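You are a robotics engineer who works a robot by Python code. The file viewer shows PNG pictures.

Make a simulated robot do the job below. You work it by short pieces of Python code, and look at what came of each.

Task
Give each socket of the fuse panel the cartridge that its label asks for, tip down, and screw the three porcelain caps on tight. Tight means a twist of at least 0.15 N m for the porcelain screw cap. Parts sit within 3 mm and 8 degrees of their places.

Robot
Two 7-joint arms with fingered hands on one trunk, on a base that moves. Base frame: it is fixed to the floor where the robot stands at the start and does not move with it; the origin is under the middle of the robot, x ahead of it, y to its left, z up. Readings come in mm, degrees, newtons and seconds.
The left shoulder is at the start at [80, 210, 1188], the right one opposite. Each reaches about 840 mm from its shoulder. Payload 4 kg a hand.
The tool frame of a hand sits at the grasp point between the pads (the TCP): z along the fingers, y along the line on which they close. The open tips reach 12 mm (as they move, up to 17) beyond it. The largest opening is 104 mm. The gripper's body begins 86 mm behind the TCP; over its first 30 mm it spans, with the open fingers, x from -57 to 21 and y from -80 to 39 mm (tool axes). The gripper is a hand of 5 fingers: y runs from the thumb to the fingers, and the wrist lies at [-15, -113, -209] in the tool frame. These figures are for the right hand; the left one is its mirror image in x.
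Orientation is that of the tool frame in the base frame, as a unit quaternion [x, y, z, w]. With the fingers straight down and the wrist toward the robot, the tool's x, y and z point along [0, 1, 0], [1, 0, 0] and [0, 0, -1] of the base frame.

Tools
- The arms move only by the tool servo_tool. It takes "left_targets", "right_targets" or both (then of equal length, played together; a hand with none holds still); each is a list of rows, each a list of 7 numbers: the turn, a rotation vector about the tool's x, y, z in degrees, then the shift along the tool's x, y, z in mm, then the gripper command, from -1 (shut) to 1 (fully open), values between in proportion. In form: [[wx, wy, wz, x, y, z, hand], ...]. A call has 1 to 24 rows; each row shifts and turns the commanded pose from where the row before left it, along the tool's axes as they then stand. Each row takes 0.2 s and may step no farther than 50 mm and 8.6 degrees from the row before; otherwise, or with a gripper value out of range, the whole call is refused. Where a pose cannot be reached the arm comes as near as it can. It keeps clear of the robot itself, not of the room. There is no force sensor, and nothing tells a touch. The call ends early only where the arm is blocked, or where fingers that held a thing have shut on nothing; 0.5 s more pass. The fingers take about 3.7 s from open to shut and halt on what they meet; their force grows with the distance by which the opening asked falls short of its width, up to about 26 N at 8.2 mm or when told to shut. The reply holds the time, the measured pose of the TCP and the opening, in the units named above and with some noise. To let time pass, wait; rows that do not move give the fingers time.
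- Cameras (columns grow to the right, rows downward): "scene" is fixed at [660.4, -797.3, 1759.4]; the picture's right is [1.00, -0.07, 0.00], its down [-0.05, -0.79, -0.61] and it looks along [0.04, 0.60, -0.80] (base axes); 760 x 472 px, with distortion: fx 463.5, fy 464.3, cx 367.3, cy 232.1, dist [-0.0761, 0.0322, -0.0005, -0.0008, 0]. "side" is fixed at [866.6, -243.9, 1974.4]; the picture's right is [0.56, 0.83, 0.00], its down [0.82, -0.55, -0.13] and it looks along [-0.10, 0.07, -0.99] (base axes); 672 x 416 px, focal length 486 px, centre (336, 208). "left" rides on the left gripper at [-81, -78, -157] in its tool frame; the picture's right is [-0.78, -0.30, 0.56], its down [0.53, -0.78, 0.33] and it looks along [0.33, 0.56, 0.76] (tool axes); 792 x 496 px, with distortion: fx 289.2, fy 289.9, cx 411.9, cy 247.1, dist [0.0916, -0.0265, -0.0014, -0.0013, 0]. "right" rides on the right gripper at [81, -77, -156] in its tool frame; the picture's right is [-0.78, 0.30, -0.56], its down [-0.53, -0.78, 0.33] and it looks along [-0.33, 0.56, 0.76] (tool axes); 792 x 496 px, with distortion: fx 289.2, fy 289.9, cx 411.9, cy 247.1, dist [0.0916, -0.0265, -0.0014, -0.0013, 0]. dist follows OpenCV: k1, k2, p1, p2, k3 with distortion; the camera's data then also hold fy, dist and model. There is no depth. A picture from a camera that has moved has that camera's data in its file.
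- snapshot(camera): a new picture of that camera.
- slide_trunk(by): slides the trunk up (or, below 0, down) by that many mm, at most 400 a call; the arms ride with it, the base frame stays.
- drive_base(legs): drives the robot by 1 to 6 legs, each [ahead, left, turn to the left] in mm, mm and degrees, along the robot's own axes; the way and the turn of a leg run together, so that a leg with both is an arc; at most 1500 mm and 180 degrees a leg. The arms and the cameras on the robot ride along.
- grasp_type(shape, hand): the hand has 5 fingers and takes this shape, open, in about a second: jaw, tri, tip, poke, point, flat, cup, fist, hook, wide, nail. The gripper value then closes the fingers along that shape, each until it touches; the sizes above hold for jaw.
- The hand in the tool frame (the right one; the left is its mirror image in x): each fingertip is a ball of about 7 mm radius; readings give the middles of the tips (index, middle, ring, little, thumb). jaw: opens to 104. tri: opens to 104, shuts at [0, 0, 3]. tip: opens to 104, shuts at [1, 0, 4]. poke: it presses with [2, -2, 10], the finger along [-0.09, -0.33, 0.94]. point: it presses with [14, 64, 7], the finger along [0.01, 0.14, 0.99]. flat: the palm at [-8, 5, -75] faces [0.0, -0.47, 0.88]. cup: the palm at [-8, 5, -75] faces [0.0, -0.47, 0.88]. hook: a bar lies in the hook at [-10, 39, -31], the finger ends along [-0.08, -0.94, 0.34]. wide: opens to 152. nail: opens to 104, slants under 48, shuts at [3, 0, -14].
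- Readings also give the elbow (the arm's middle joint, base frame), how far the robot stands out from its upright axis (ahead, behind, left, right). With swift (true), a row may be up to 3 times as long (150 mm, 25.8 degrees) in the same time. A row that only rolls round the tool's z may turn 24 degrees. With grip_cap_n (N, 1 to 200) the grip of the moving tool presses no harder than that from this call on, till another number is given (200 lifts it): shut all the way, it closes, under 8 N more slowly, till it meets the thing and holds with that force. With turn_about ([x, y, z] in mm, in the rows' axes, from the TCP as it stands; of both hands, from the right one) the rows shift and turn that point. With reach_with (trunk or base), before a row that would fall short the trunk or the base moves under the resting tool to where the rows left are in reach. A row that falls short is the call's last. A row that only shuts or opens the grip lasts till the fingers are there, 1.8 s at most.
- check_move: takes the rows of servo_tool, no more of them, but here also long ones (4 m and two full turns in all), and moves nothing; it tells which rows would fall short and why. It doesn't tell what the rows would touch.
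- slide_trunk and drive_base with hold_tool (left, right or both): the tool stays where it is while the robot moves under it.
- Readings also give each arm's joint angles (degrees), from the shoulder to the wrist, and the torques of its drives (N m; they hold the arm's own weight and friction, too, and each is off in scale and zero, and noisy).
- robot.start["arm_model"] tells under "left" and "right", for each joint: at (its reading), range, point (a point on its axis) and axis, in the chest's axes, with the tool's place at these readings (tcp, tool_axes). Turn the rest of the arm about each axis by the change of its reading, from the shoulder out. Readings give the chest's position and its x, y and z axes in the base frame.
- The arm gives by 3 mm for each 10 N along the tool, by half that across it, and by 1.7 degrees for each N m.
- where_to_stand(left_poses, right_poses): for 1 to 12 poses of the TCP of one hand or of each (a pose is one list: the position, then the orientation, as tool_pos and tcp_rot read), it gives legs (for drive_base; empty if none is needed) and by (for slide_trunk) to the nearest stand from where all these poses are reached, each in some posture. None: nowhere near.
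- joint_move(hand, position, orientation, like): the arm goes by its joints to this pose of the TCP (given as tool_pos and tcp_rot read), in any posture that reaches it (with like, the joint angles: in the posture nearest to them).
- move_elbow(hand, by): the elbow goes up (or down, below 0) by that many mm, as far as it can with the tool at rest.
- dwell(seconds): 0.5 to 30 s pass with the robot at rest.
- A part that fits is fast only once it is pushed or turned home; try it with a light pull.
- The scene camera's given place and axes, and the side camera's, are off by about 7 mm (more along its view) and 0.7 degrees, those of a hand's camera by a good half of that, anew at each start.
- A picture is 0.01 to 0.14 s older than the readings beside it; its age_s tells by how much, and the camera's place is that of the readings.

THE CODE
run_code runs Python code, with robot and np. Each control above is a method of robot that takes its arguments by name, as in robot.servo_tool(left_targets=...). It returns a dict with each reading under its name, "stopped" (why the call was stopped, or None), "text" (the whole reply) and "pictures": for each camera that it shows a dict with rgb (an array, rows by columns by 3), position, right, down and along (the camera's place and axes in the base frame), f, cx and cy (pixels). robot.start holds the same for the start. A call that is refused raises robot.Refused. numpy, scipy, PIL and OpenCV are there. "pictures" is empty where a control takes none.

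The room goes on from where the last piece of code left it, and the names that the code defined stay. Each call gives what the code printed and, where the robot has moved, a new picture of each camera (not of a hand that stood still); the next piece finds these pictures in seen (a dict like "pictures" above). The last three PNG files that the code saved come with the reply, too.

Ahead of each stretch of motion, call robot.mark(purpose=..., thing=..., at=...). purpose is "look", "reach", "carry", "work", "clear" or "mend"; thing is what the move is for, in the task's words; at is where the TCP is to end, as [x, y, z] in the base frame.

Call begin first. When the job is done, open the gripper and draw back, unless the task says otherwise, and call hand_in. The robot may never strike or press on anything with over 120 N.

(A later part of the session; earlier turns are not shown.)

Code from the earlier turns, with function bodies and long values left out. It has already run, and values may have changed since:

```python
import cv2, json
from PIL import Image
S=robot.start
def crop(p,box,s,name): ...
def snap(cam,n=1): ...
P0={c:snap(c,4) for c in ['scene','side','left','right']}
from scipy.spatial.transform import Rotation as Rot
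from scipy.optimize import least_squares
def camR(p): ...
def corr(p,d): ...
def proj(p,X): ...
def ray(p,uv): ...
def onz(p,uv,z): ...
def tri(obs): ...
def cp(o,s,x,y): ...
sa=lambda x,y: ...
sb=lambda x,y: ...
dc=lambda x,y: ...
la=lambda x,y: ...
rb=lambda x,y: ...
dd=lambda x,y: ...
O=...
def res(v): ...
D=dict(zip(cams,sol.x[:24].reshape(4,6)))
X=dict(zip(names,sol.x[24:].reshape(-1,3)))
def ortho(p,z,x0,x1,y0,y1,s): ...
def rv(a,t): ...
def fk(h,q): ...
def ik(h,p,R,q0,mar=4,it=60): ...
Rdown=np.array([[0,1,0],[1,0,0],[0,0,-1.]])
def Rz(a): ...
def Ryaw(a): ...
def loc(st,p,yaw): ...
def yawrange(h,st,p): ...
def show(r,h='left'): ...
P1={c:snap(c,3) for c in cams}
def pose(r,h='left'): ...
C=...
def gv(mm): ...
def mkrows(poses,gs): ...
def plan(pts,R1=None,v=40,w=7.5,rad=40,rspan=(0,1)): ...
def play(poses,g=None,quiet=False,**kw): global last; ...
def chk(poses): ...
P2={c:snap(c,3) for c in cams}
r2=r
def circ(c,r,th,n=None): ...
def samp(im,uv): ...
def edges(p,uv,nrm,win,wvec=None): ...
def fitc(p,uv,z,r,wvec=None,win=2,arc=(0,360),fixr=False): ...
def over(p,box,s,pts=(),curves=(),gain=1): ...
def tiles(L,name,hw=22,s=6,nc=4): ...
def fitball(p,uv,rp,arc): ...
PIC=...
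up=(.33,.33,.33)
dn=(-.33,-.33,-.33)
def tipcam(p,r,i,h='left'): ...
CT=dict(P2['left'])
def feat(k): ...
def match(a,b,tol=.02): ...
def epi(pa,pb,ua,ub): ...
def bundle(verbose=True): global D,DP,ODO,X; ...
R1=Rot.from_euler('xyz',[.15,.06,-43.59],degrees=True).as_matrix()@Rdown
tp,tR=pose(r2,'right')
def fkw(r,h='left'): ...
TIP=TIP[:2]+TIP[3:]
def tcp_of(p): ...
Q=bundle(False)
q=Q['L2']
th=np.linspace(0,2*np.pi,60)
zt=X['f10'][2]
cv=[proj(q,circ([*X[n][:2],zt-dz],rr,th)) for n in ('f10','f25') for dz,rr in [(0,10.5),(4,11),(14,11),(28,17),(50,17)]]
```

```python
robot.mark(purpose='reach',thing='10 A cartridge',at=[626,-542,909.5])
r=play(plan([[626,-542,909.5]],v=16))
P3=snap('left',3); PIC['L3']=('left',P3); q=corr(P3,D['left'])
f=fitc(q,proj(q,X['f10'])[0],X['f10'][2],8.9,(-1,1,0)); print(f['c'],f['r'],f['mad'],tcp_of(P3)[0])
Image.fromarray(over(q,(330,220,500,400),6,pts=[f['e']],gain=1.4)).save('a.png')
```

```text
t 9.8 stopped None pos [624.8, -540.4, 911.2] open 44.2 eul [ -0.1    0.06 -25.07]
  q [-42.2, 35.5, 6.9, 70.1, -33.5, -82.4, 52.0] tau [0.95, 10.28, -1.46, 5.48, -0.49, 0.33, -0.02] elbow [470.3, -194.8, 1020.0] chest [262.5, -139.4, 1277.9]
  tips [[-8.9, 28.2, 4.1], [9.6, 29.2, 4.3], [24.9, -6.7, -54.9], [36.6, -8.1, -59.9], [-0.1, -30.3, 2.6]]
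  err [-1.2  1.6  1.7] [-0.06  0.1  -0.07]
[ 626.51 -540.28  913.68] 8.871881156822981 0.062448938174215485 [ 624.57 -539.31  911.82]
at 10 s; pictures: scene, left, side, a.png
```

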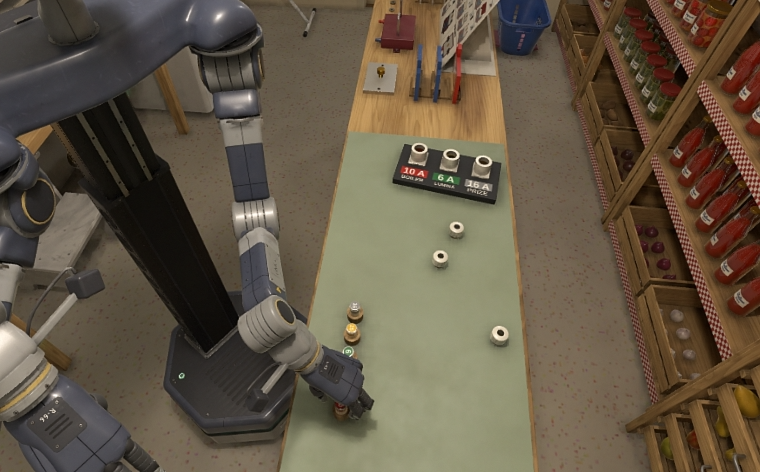

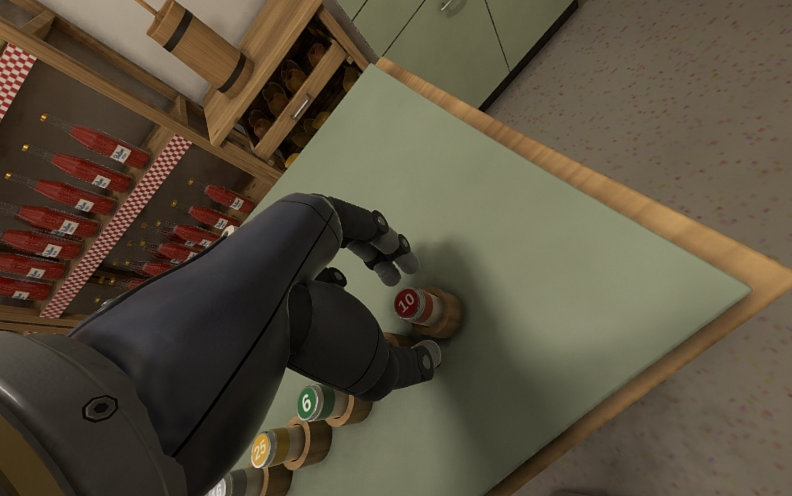

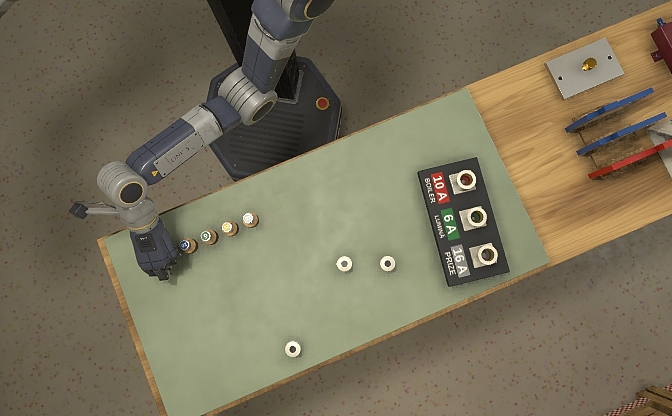

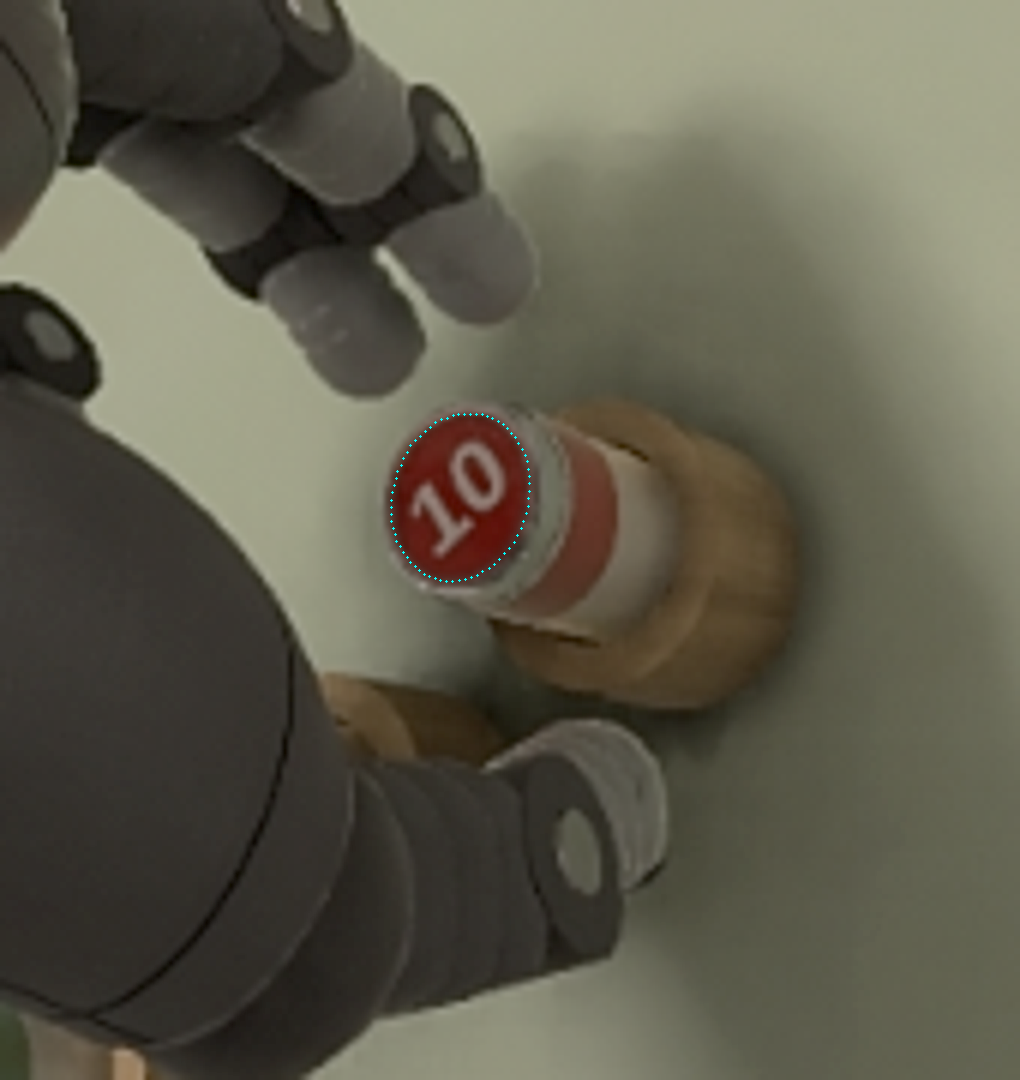

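```python
O['f10']['L3']=f['uv']; L=[]
for n,w in [('f6',(1,0,0)),('f25',(-.5,0,1))]:
    f=fitc(q,proj(q,X[n])[0],X[n][2],8.9,w); print(n,f['c'],f['r'],f['mad'],X[n]); O[n]['L3']=f['uv']
CTc=lambda:corr(CT,D['left'])
robot.mark(purpose='reach',thing='10 A cartridge',at=[627.6,-542.6,908.2])
tgt=np.array([627.6,-542.6,908.2])
r=play([(tgt,C['R'])]*2,[gv(34),-1],grip_cap_n=12)
P4=snap('left',3); q=corr(P4,D['left'])
Image.fromarray(over(q,(330,220,500,400),6,gain=1.4)).save('a.png')
```

```text
f6 [ 644.83 -442.47  913.65] 8.890893854679152 0.10863693703544808 [ 645.07 -444.09  913.65]
f25 [ 653.75 -393.65  913.65] 8.594282109615705 0.11268939684901547 [ 654.14 -395.24  913.65]
t 11.8 stopped None pos [627.7, -540.7, 909.1] open 14.3 eul [ -0.1    0.06 -25.07]
  q [-41.9, 35.6, 7.0, 69.6, -33.4, -82.0, 52.0] tau [0.54, 10.71, -1.12, 5.05, -0.45, 0.44, 0.05] elbow [473.3, -199.1, 1022.2] chest [262.5, -139.4, 1277.9]
  tips [[-8.4, 14.5, 3.8], [9.4, 16.5, 3.9], [24.6, -7.3, -61.0], [35.9, -6.6, -67.1], [-0.4, -13.8, 2.6]]
  err [0.1 1.9 0.9] [-0.06  0.1  -0.07]
at 12 s; pictures: scene, left, side, a.png
```

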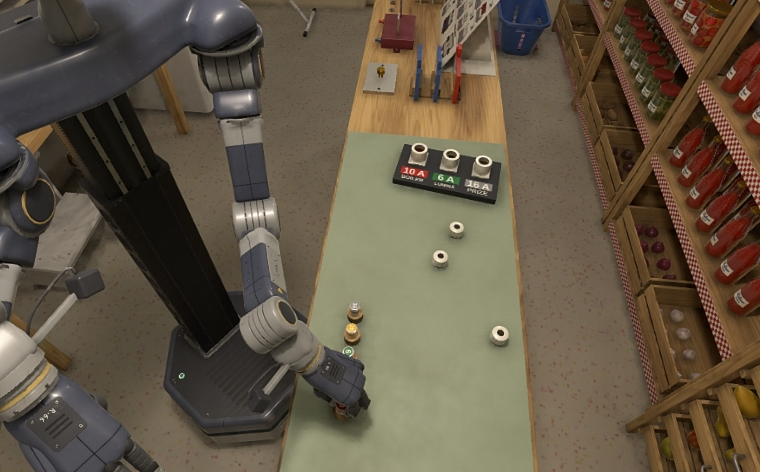

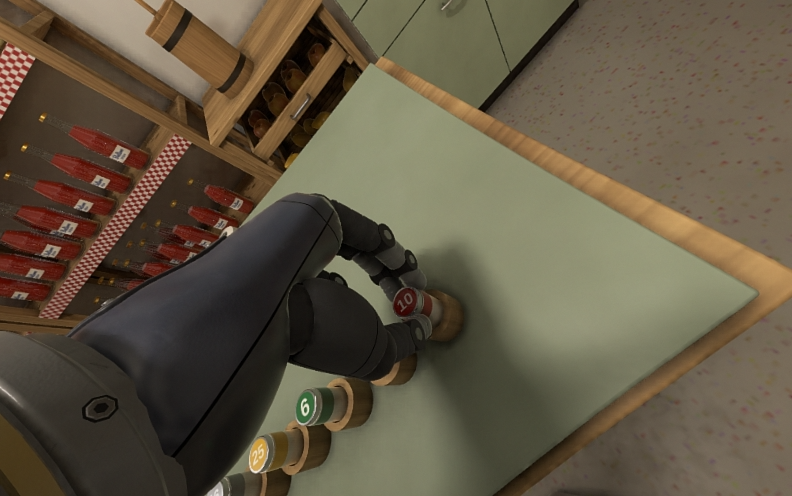

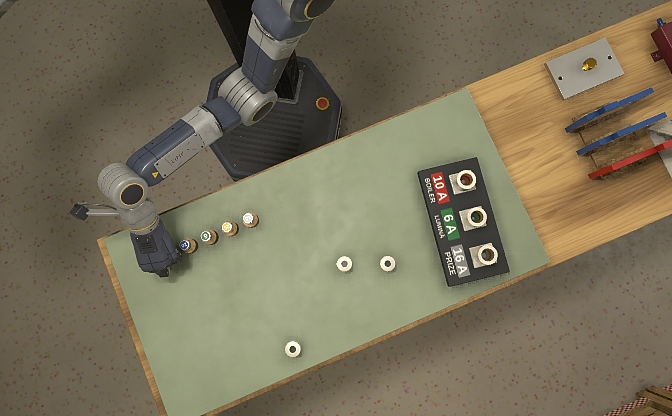

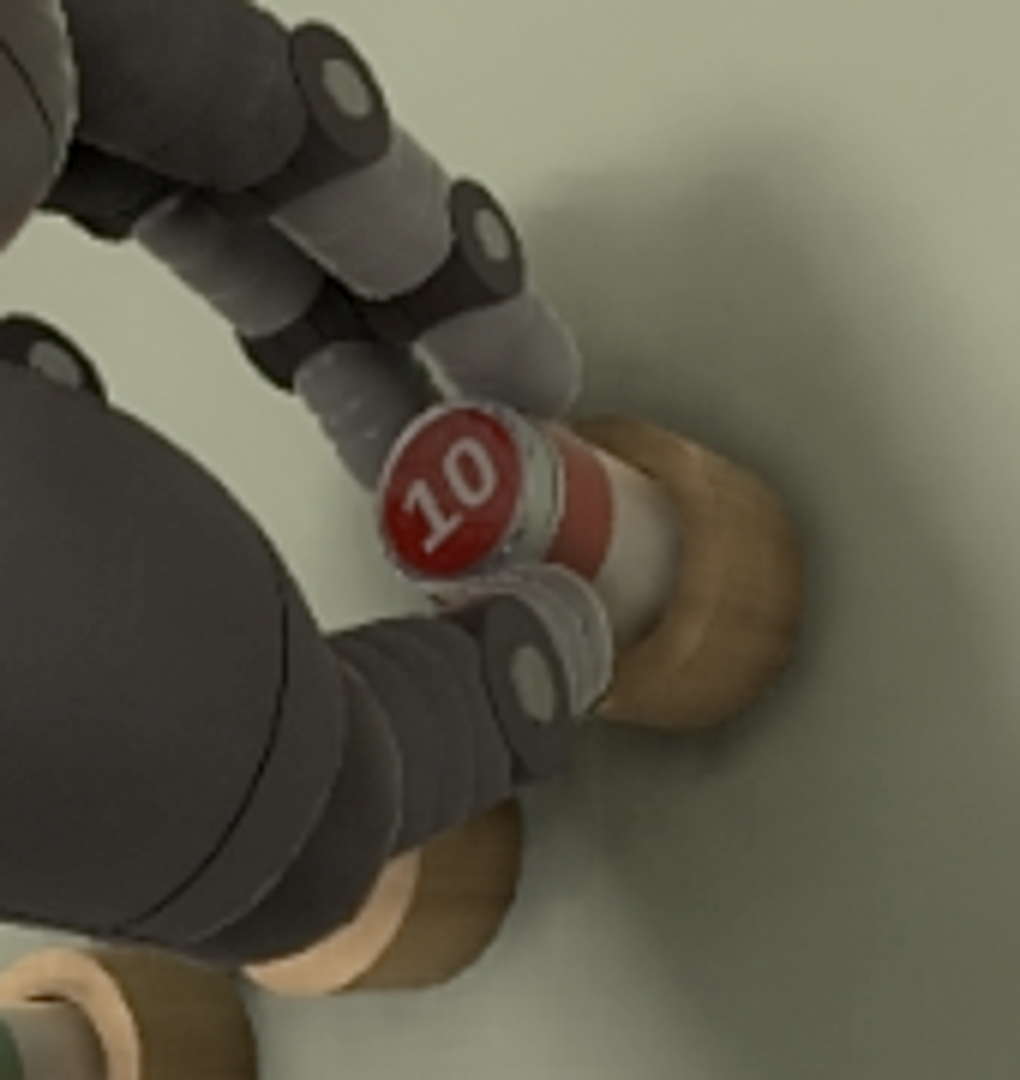

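```python
def toolcam(p):
    q=CTc(); q['rgb']=p['rgb']; return q
def outline(cam,c,n,circs,sides,N=60):
    # c: top centre, n: unit axis pointing from the top to the bottom. circs: (depth, radius, part) part 0 whole, 1 near half, -1 far half
    n=n/np.linalg.norm(n); w=cam['position']-c; w=w-n*(w@n); dist=np.linalg.norm(w); u=w/dist; v=np.cross(n,u); out=[]
    for dz,rr,part in circs:
        a=np.arccos(min(1,rr/dist)); th={0:np.linspace(0,2*np.pi,N),1:np.linspace(-a,a,N//2),-1:np.linspace(a,2*np.pi-a,N//2)}[part]
        out.append(proj(cam,c+n*dz+rr*(np.cos(th)[:,None]*u+np.sin(th)[:,None]*v)))
    for z0,z1,rr in sides:
        a=np.arccos(min(1,rr/dist))
        for s in (-1,1): out.append(proj(cam,c+np.linspace(z0,z1,N//3)[:,None]*n+rr*(np.cos(a)*u+s*np.sin(a)*v)))
    return out
def fitm(cam,model,v0,sig,mask=None,wins=(2.5,2,1.5,1.2,1.2),wv=None):
    v0=np.array(v0,float); v=v0.copy()
    for win in wins:
        cs=model(v); E=[];OK=[];NR=[]
        for j,a in enumerate(cs):
            tg=np.gradient(a,axis=0); nr=np.c_[tg[:,1],-tg[:,0]]; nr/=np.linalg.norm(nr,axis=1)[:,None]+1e-12
            w=None if wv is None else wv.get(j)
            if w is not None: nr*=np.sign(((a-a.mean(0))*nr).sum())
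            e,ok=edges(cam,a,nr,win,w)
            if mask is not None:
                for poly in mask: ok&=np.array([cv2.pointPolygonTest(np.array(poly,np.float32),(float(x),float(y)),False)<0 for x,y in a])
            E.append(e);OK.append(ok);NR.append(nr)
        E,OK,NR=map(np.concatenate,(E,OK,NR))
        def rs(x):
            e=((np.concatenate(model(x))-E)*NR).sum(1)[OK]/.4
            return np.r_[np.sign(e)*np.sqrt(np.log1p(e*e))*.6,(x-v0)/sig]
        s=least_squares(rs,v); v=s.x
    sd=np.sqrt(np.diag(np.linalg.inv(s.jac.T@s.jac)))
    return dict(v=v,sd=sd,e=E[OK],cv=model(v),mad=np.median(abs(((np.concatenate(model(v))-E)*NR).sum(1)[OK])))
ax=lambda a,b:np.array([np.tan(np.radians(a)),np.tan(np.radians(b)),1.])
THUMB=[(398,318),(412,314),(423,312),(431,317),(434,325),(434,345),(385,345),(385,322)]
ims=[]
for p,mask,v0 in [(P3,None,[0,2,-2,0,0]),(P4,[THUMB],[0,3,-4,0,-4])]:
    cam=toolcam(p); m=lambda v:outline(cam,v[:3],ax(*v[3:5]),[(0,8.9,0),(14,11,1),(0,10.5,-1)],[(5,26,11)])
    f=fitm(cam,m,v0,[5,5,3,10,10],mask,wv={0:(-1,1,0),1:(-1,1,0)}); print(f['v'],f['sd'],f['mad'])
    m2=lambda v:outline(cam,v[:3],ax(*v[3:5]),[(22,17,1)],[(0,22,17)])
    g=fitm(cam,m2,[0,2 if mask is None else -.5,26 if mask is None else 24,0,0],[5,5,2,.1,.1],mask); print('holder',g['v'],g['sd'],g['mad'])
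    ims.append(over(cam,(385,275,475,350),7,[f['e'],g['e']],f['cv']+g['cv'],1.4))
Image.fromarray(np.hstack(ims)).save('a.png')
pr=snap('right',3); crop(pr,(60,130,220,240),6,'b.png')
```

```text
[-0.49  1.77 -2.52 -1.32 -0.83] [0.37 0.35 0.71 0.61 0.58] 0.2000938169239663
holder [ 0.72  3.02 25.8  -0.   -0.  ] [0.37 0.34 1.18 0.1  0.1 ] 0.1709212619944456
[-0.8   1.78 -4.32 -0.65 -5.32] [0.48 0.46 0.92 0.57 0.76] 0.18777686852554315
holder [ 0.22  0.18 25.99  0.    0.  ] [0.37 0.37 1.18 0.1  0.1 ] 0.18155786887968534
at 12 s; pictures: a.png, b.png
```

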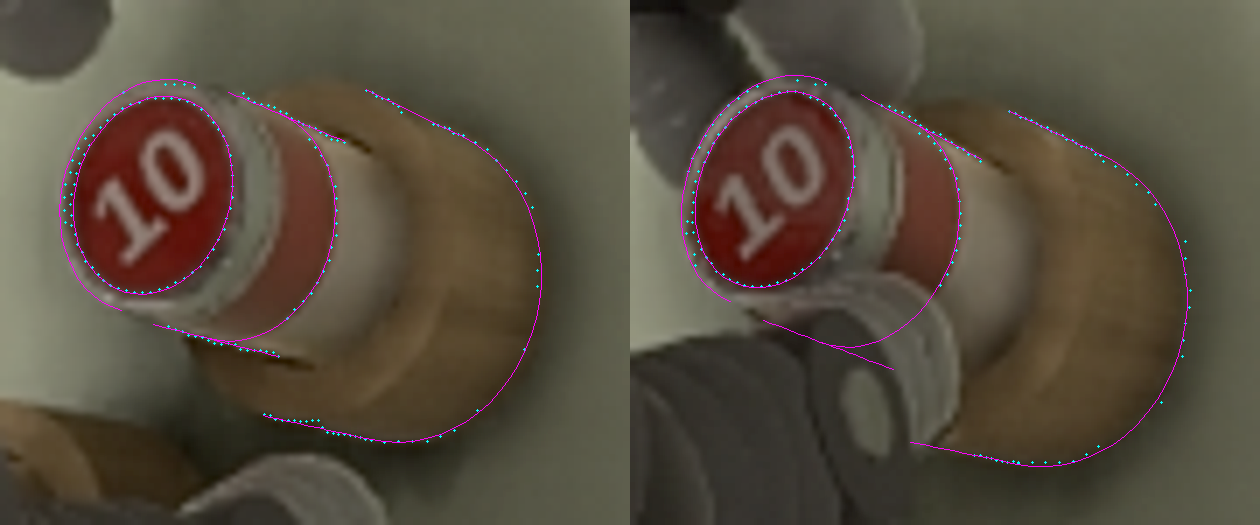

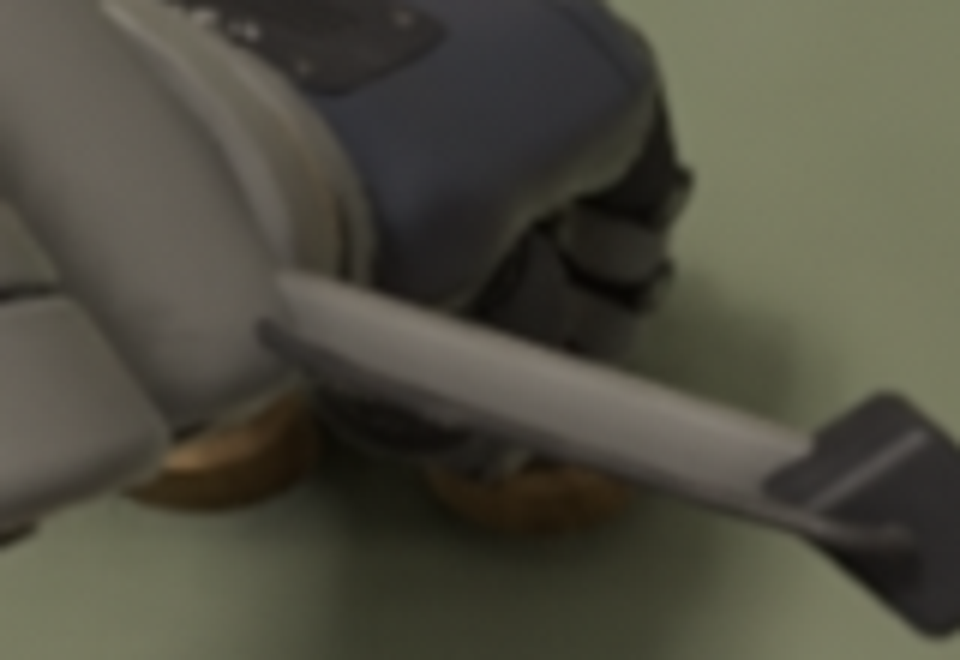

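```python
robot.mark(purpose='carry',thing='10 A cartridge',at=[859,99,935])
r=play(plan([C['p']+C['R']@[0,3,-60]],v=14))
P5=snap('left',3); cam=toolcam(P5)
f=fitm(cam,m,[-.8,1.8,-4.3,-.6,-5],[5,5,3,10,10],[THUMB],wv={0:(-1,1,0),1:(-1,1,0)}); print(f['v'],f['sd'],f['mad'])
Image.fromarray(over(cam,(380,270,510,360),8,[],f['cv'],1.4)).save('a.png')
pr=snap('right',3); crop(pr,(60,100,220,240),6,'b.png')
```

```text
t 13.3 stopped None pos [632.0, -540.7, 969.0] open 16.1 eul [ -0.1    0.06 -25.07]
  q [-41.3, 40.8, 6.7, 74.0, -33.3, -89.8, 46.6] tau [1.28, 10.72, -1.66, 4.95, -0.48, 0.53, 0.05] elbow [476.0, -219.8, 1037.6] chest [262.5, -139.5, 1277.9]
  tips [[-7.6, 14.2, 3.8], [8.7, 14.9, 3.0], [24.6, -5.4, -66.2], [36.2, -6.0, -71.3], [0.8, -13.4, 3.3]]
  err [1.68 3.17 0.8 ] [-0.06  0.1  -0.07]
[-0.66  1.37 -4.85 -0.26 -4.7 ] [0.51 0.5  0.97 0.65 0.92] 0.18963016709527147
at 13 s; pictures: scene, left, side, a.png, b.png
```

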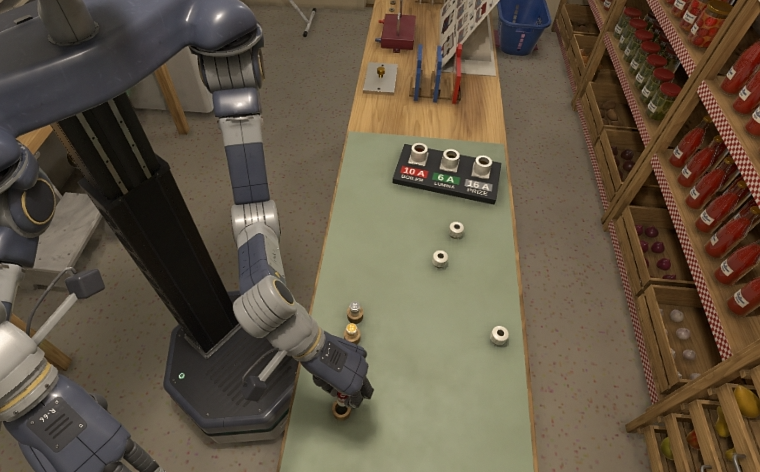

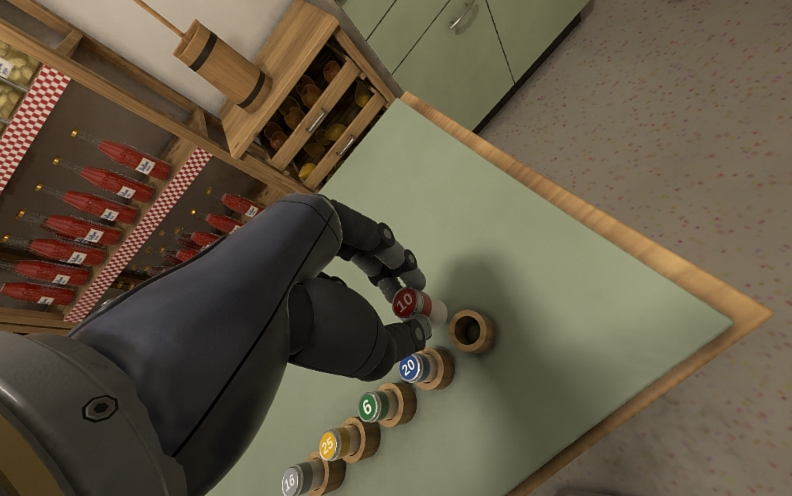

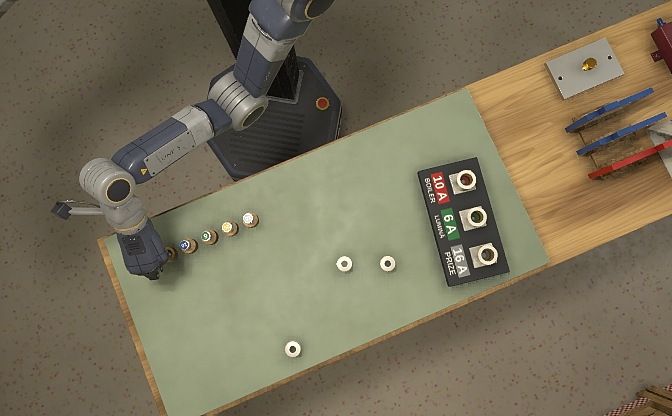

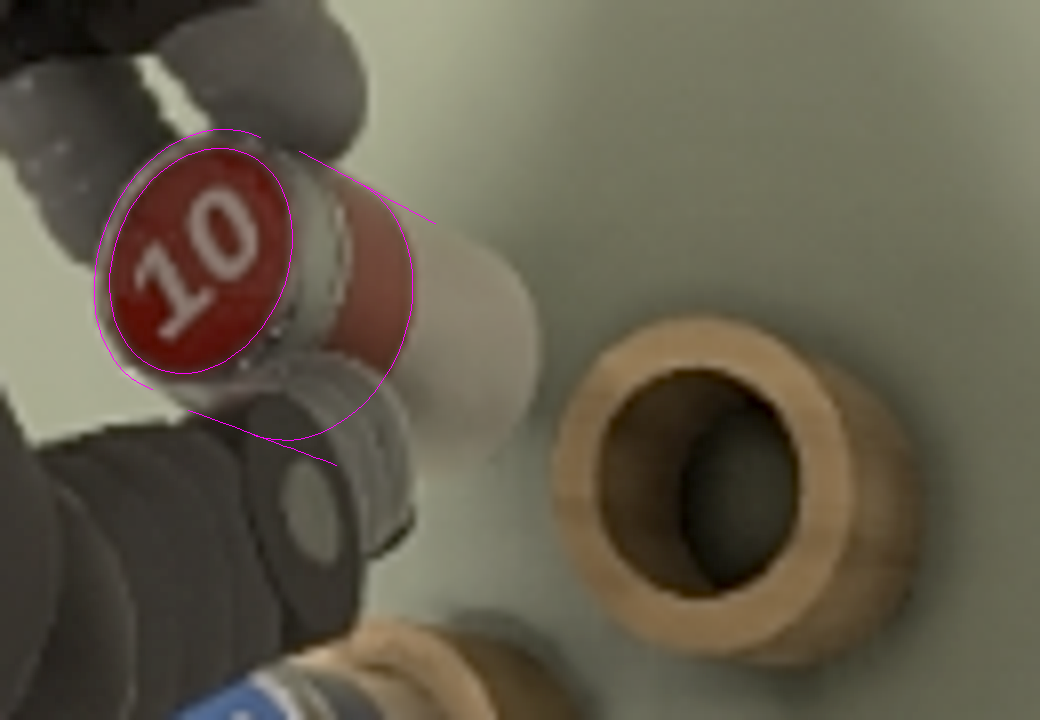

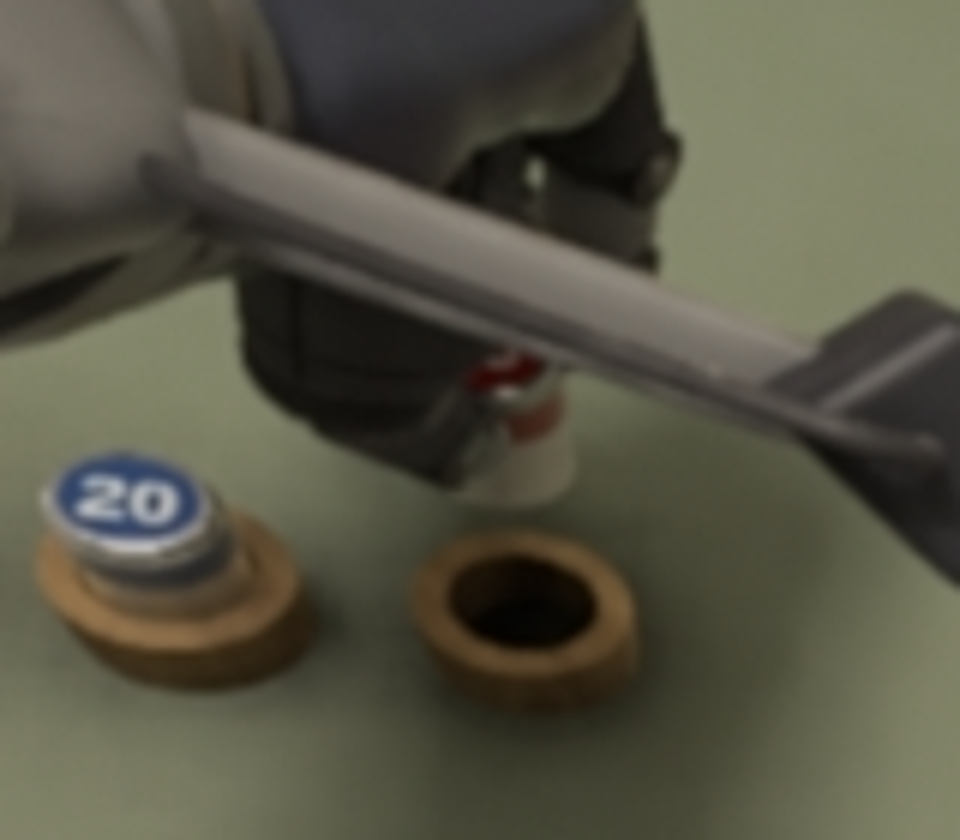

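```python
PIC['L5']=('left',P5); q=corr(P5,D['left'])
for n,w in [('f20',(1,0,0)),('f6',(1,0,0)),('f25',(-.5,0,1)),('f16',up)]:
    f=fitc(q,proj(q,X[n])[0],X[n][2],8.8,w,win=1.5); print(n,f['c'],f['r'],f['mad'],X[n]); O[n]['L5']=f['uv']
mf=lambda v:outline(cam,v[:3],ax(*v[3:5]),[(0,8.9,0),(14,11,1),(0,10.5,-1),(v[5],11,1)],[(5,32,11)])
f=fitm(cam,mf,[-.66,1.4,-4.8,-.3,-4.7,35],[5,5,3,10,10,3],[THUMB],wv={0:(-1,1,0),1:(-1,1,0)}); print(f['v'],f['sd'],f['mad'])
def Rlevel(yaw,a,b):
    n=ax(a,b); n/=np.linalg.norm(n); k=np.cross(n,[0,0,1.]); s=np.linalg.norm(k)
    return Ryaw(yaw)@Rot.from_rotvec(k/(s+1e-12)*np.arcsin(s)).as_matrix()
ps=plan([C['p']+[10,15,35],[850,70,1005],[858,99,985]],Rlevel(5,0,-4.3),v=48)
t=chk(ps)
if t.startswith('every row'):
    r=play(ps); P6={c:snap(c,3) for c in ['left','scene','side']}
    crop(P6['left'],(350,160,570,400),5,'a.png'); crop(P6['scene'],(380,90,500,190),9,'b.png')
```

```text
f20 [ 635.4  -493.76  913.63] 8.769047013347361 0.08603212731872567 [ 635.91 -493.17  913.63]
f6 [ 644.49 -445.09  913.65] 8.833846851756167 0.11094611307336866 [ 645.07 -444.09  913.65]
f25 [ 653.35 -396.53  913.65] 8.537501147010882 0.09804926154413796 [ 654.14 -395.24  913.65]
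f16 [ 662.03 -347.93  913.53] 8.665836447099352 0.12367177067230628 [ 663.02 -346.62  913.53]
[-0.5   1.48 -4.57 -0.57 -4.25 34.58] [0.46 0.46 0.88 0.52 0.68 0.77] 0.19216655226624282
every row is in reach
left fingertips at the last pose, as now bent (base frame): [[874.0, 94.0, 981.0], [873.0, 111.0, 982.0], [847.0, 125.0, 1049.0], [844.0, 137.0, 1054.0], [845.0, 99.0, 980.0]]
t 17.8 stopped None pos [859.6, 102.3, 984.4] open 15.6 eul [-0.17 -4.05  4.87]
  q [31.0, 26.8, 51.5, 108.8, 2.9, -91.9, -36.1] tau [0.83, 6.16, -2.07, 4.64, 0.47, 0.82, 0.11] elbow [581.1, -80.0, 1001.4] chest [263.3, -137.2, 1278.3]
  tips [[-7.6, 14.2, 3.8], [8.7, 14.9, 3.0], [24.6, -5.4, -66.2], [36.2, -6.0, -71.3], [0.8, -13.4, 3.3]]
  err [ 1.6  3.3 -0.6] [-0.19  0.24 -0.14]
at 18 s; pictures: scene, left, side, a.png, b.png
```

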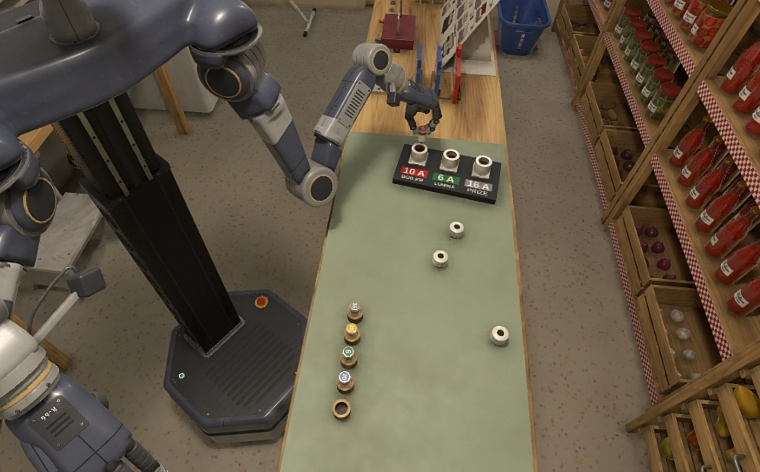

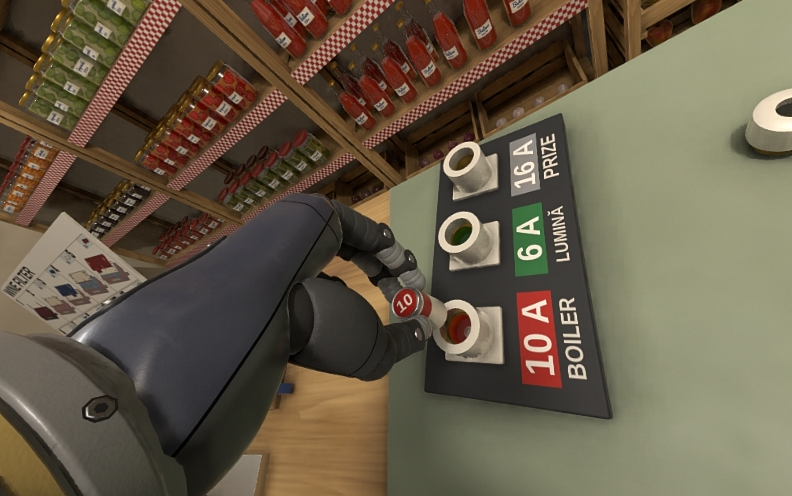

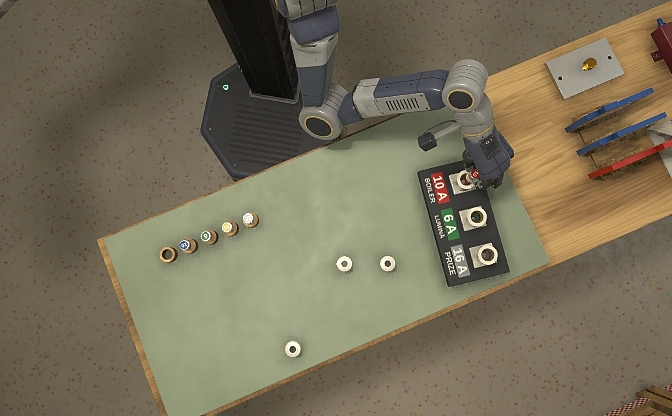

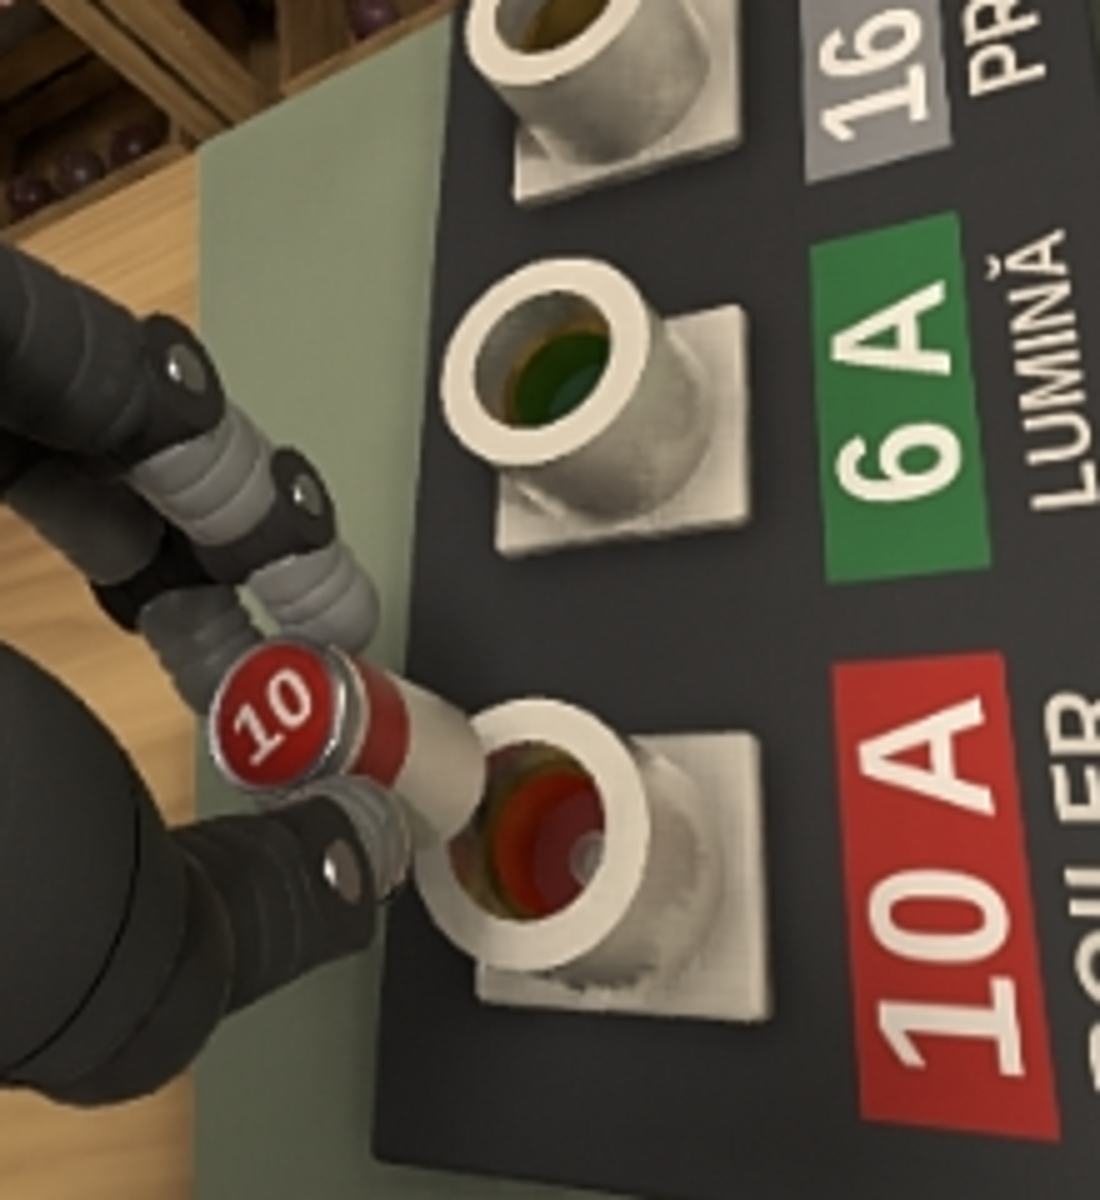

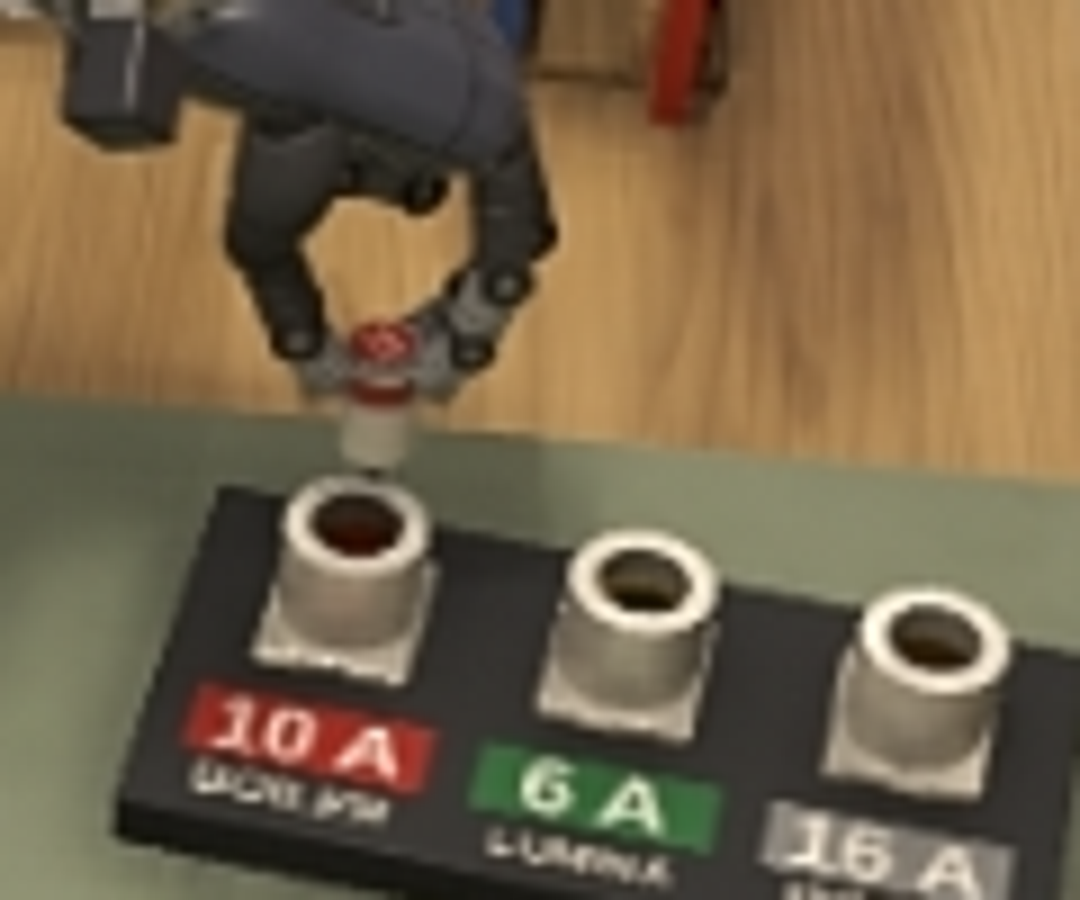

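```python
PIC['L6']=('left',P6['left']); q=corr(P6['left'],D['left']); L=[]
for n,uv in [('s10',(456,326.5)),('s6',(458.8,232)),('s16',(461.5,159))]:
    f=fitc(q,uv,X[n][2],21,dn,win=2); g=fitc(q,uv,X[n][2],14,up,win=2); print(n,f['c'],f['r'],f['mad'],g['c'],g['r'],g['mad'],X[n]); O[n]['L6']=(f['uv']+g['uv'])/2
    f['e']=np.r_[f['e'],g['e']]; L.append((q,f))
    for k in ('scene','side','left'):
        qq=corr(PIC[k][1],D[k]); f=fitc(qq,O[n][k],X[n][2],21,dn,win=1); g=fitc(qq,O[n][k],X[n][2],14,up,win=1); print('  ',k,O[n][k],f['uv'],g['uv'],round(f['r'],1),round(g['r'],1)); O[n][k]=g['uv']
O['p1']['L6']=(610,417.3); O['p2']['L6']=(424.6,391.6); O['p4']['L6']=(561,113)
cam=toolcam(P6['left'])
F=fitm(cam,mf,[-.5,1.5,-4.6,-.5,-4.3,34.6],[5,5,3,10,10,1],[THUMB],wv={0:(-1,1,0),1:(-1,1,0)}); print(F['v'],F['sd'],F['mad'])
tiles(L,'a.png',hw=32,s=5,nc=3)
Image.fromarray(np.hstack([over(P6['scene'],(410,115,435,155),20),over(P6['side'],(450,160,490,200),20)])).save('b.png')
Image.fromarray(over(cam,(380,270,510,370),8,[],F['cv'],1.4)).save('c.png')
```

```text
s10 [861.99 101.81 921.53] 21.02798254195183 0.0777340743021746 [861.97 101.8  921.53] 14.012149791027516 0.0755989016138292 [859.48  98.14 921.53]
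   scene (419.57142857142856, 148.42857142857142) [419.61 148.37] [419.69 148.34] 21.1 13.5
   side (466.625, 179.375) [466.53 179.46] [466.48 179.54] 21.2 13.7
   left (417.2, 211.4) [417.04 211.51] [416.95 211.54] 21.0 13.6
s6 [942.08  72.78 921.5 ] 21.157301114969215 0.10105951185893858 [942.03  72.79 921.5 ] 14.00119778582793 0.10110921608119483 [939.02  69.19 921.5 ]
   scene (451.2857142857143, 154.71428571428572) [451.46 154.6 ] [451.53 154.58] 21.2 13.5
   side (477.375, 217.0) [477.18 216.78] [477.07 216.9 ] 21.1 13.6
   left (416.6, 174.0) [416.25 173.77] [416.18 173.84] 21.1 13.7
s16 [1022.29   43.81  921.54] 21.13850141365323 0.11853726702033818 [1022.27   43.71  921.54] 13.996430919477952 0.1366380531078688 [1018.81   40.01  921.54]
   scene (483.8571428571429, 161.0) [483.94 161.16] [483.9 161. ] 21.1 13.5
   side (488.125, 255.0) [487.94 255.  ] [487.83 254.89] 21.1 13.7
   left (416.0, 139.8) [415.52 139.88] [415.58 139.91] 21.3 13.7
[-0.13  1.44 -4.08 -0.43 -3.28 34.81] [0.4  0.4  0.76 0.46 0.55 0.63] 0.10453671186192764
at 18 s; pictures: a.png, b.png, c.png
```

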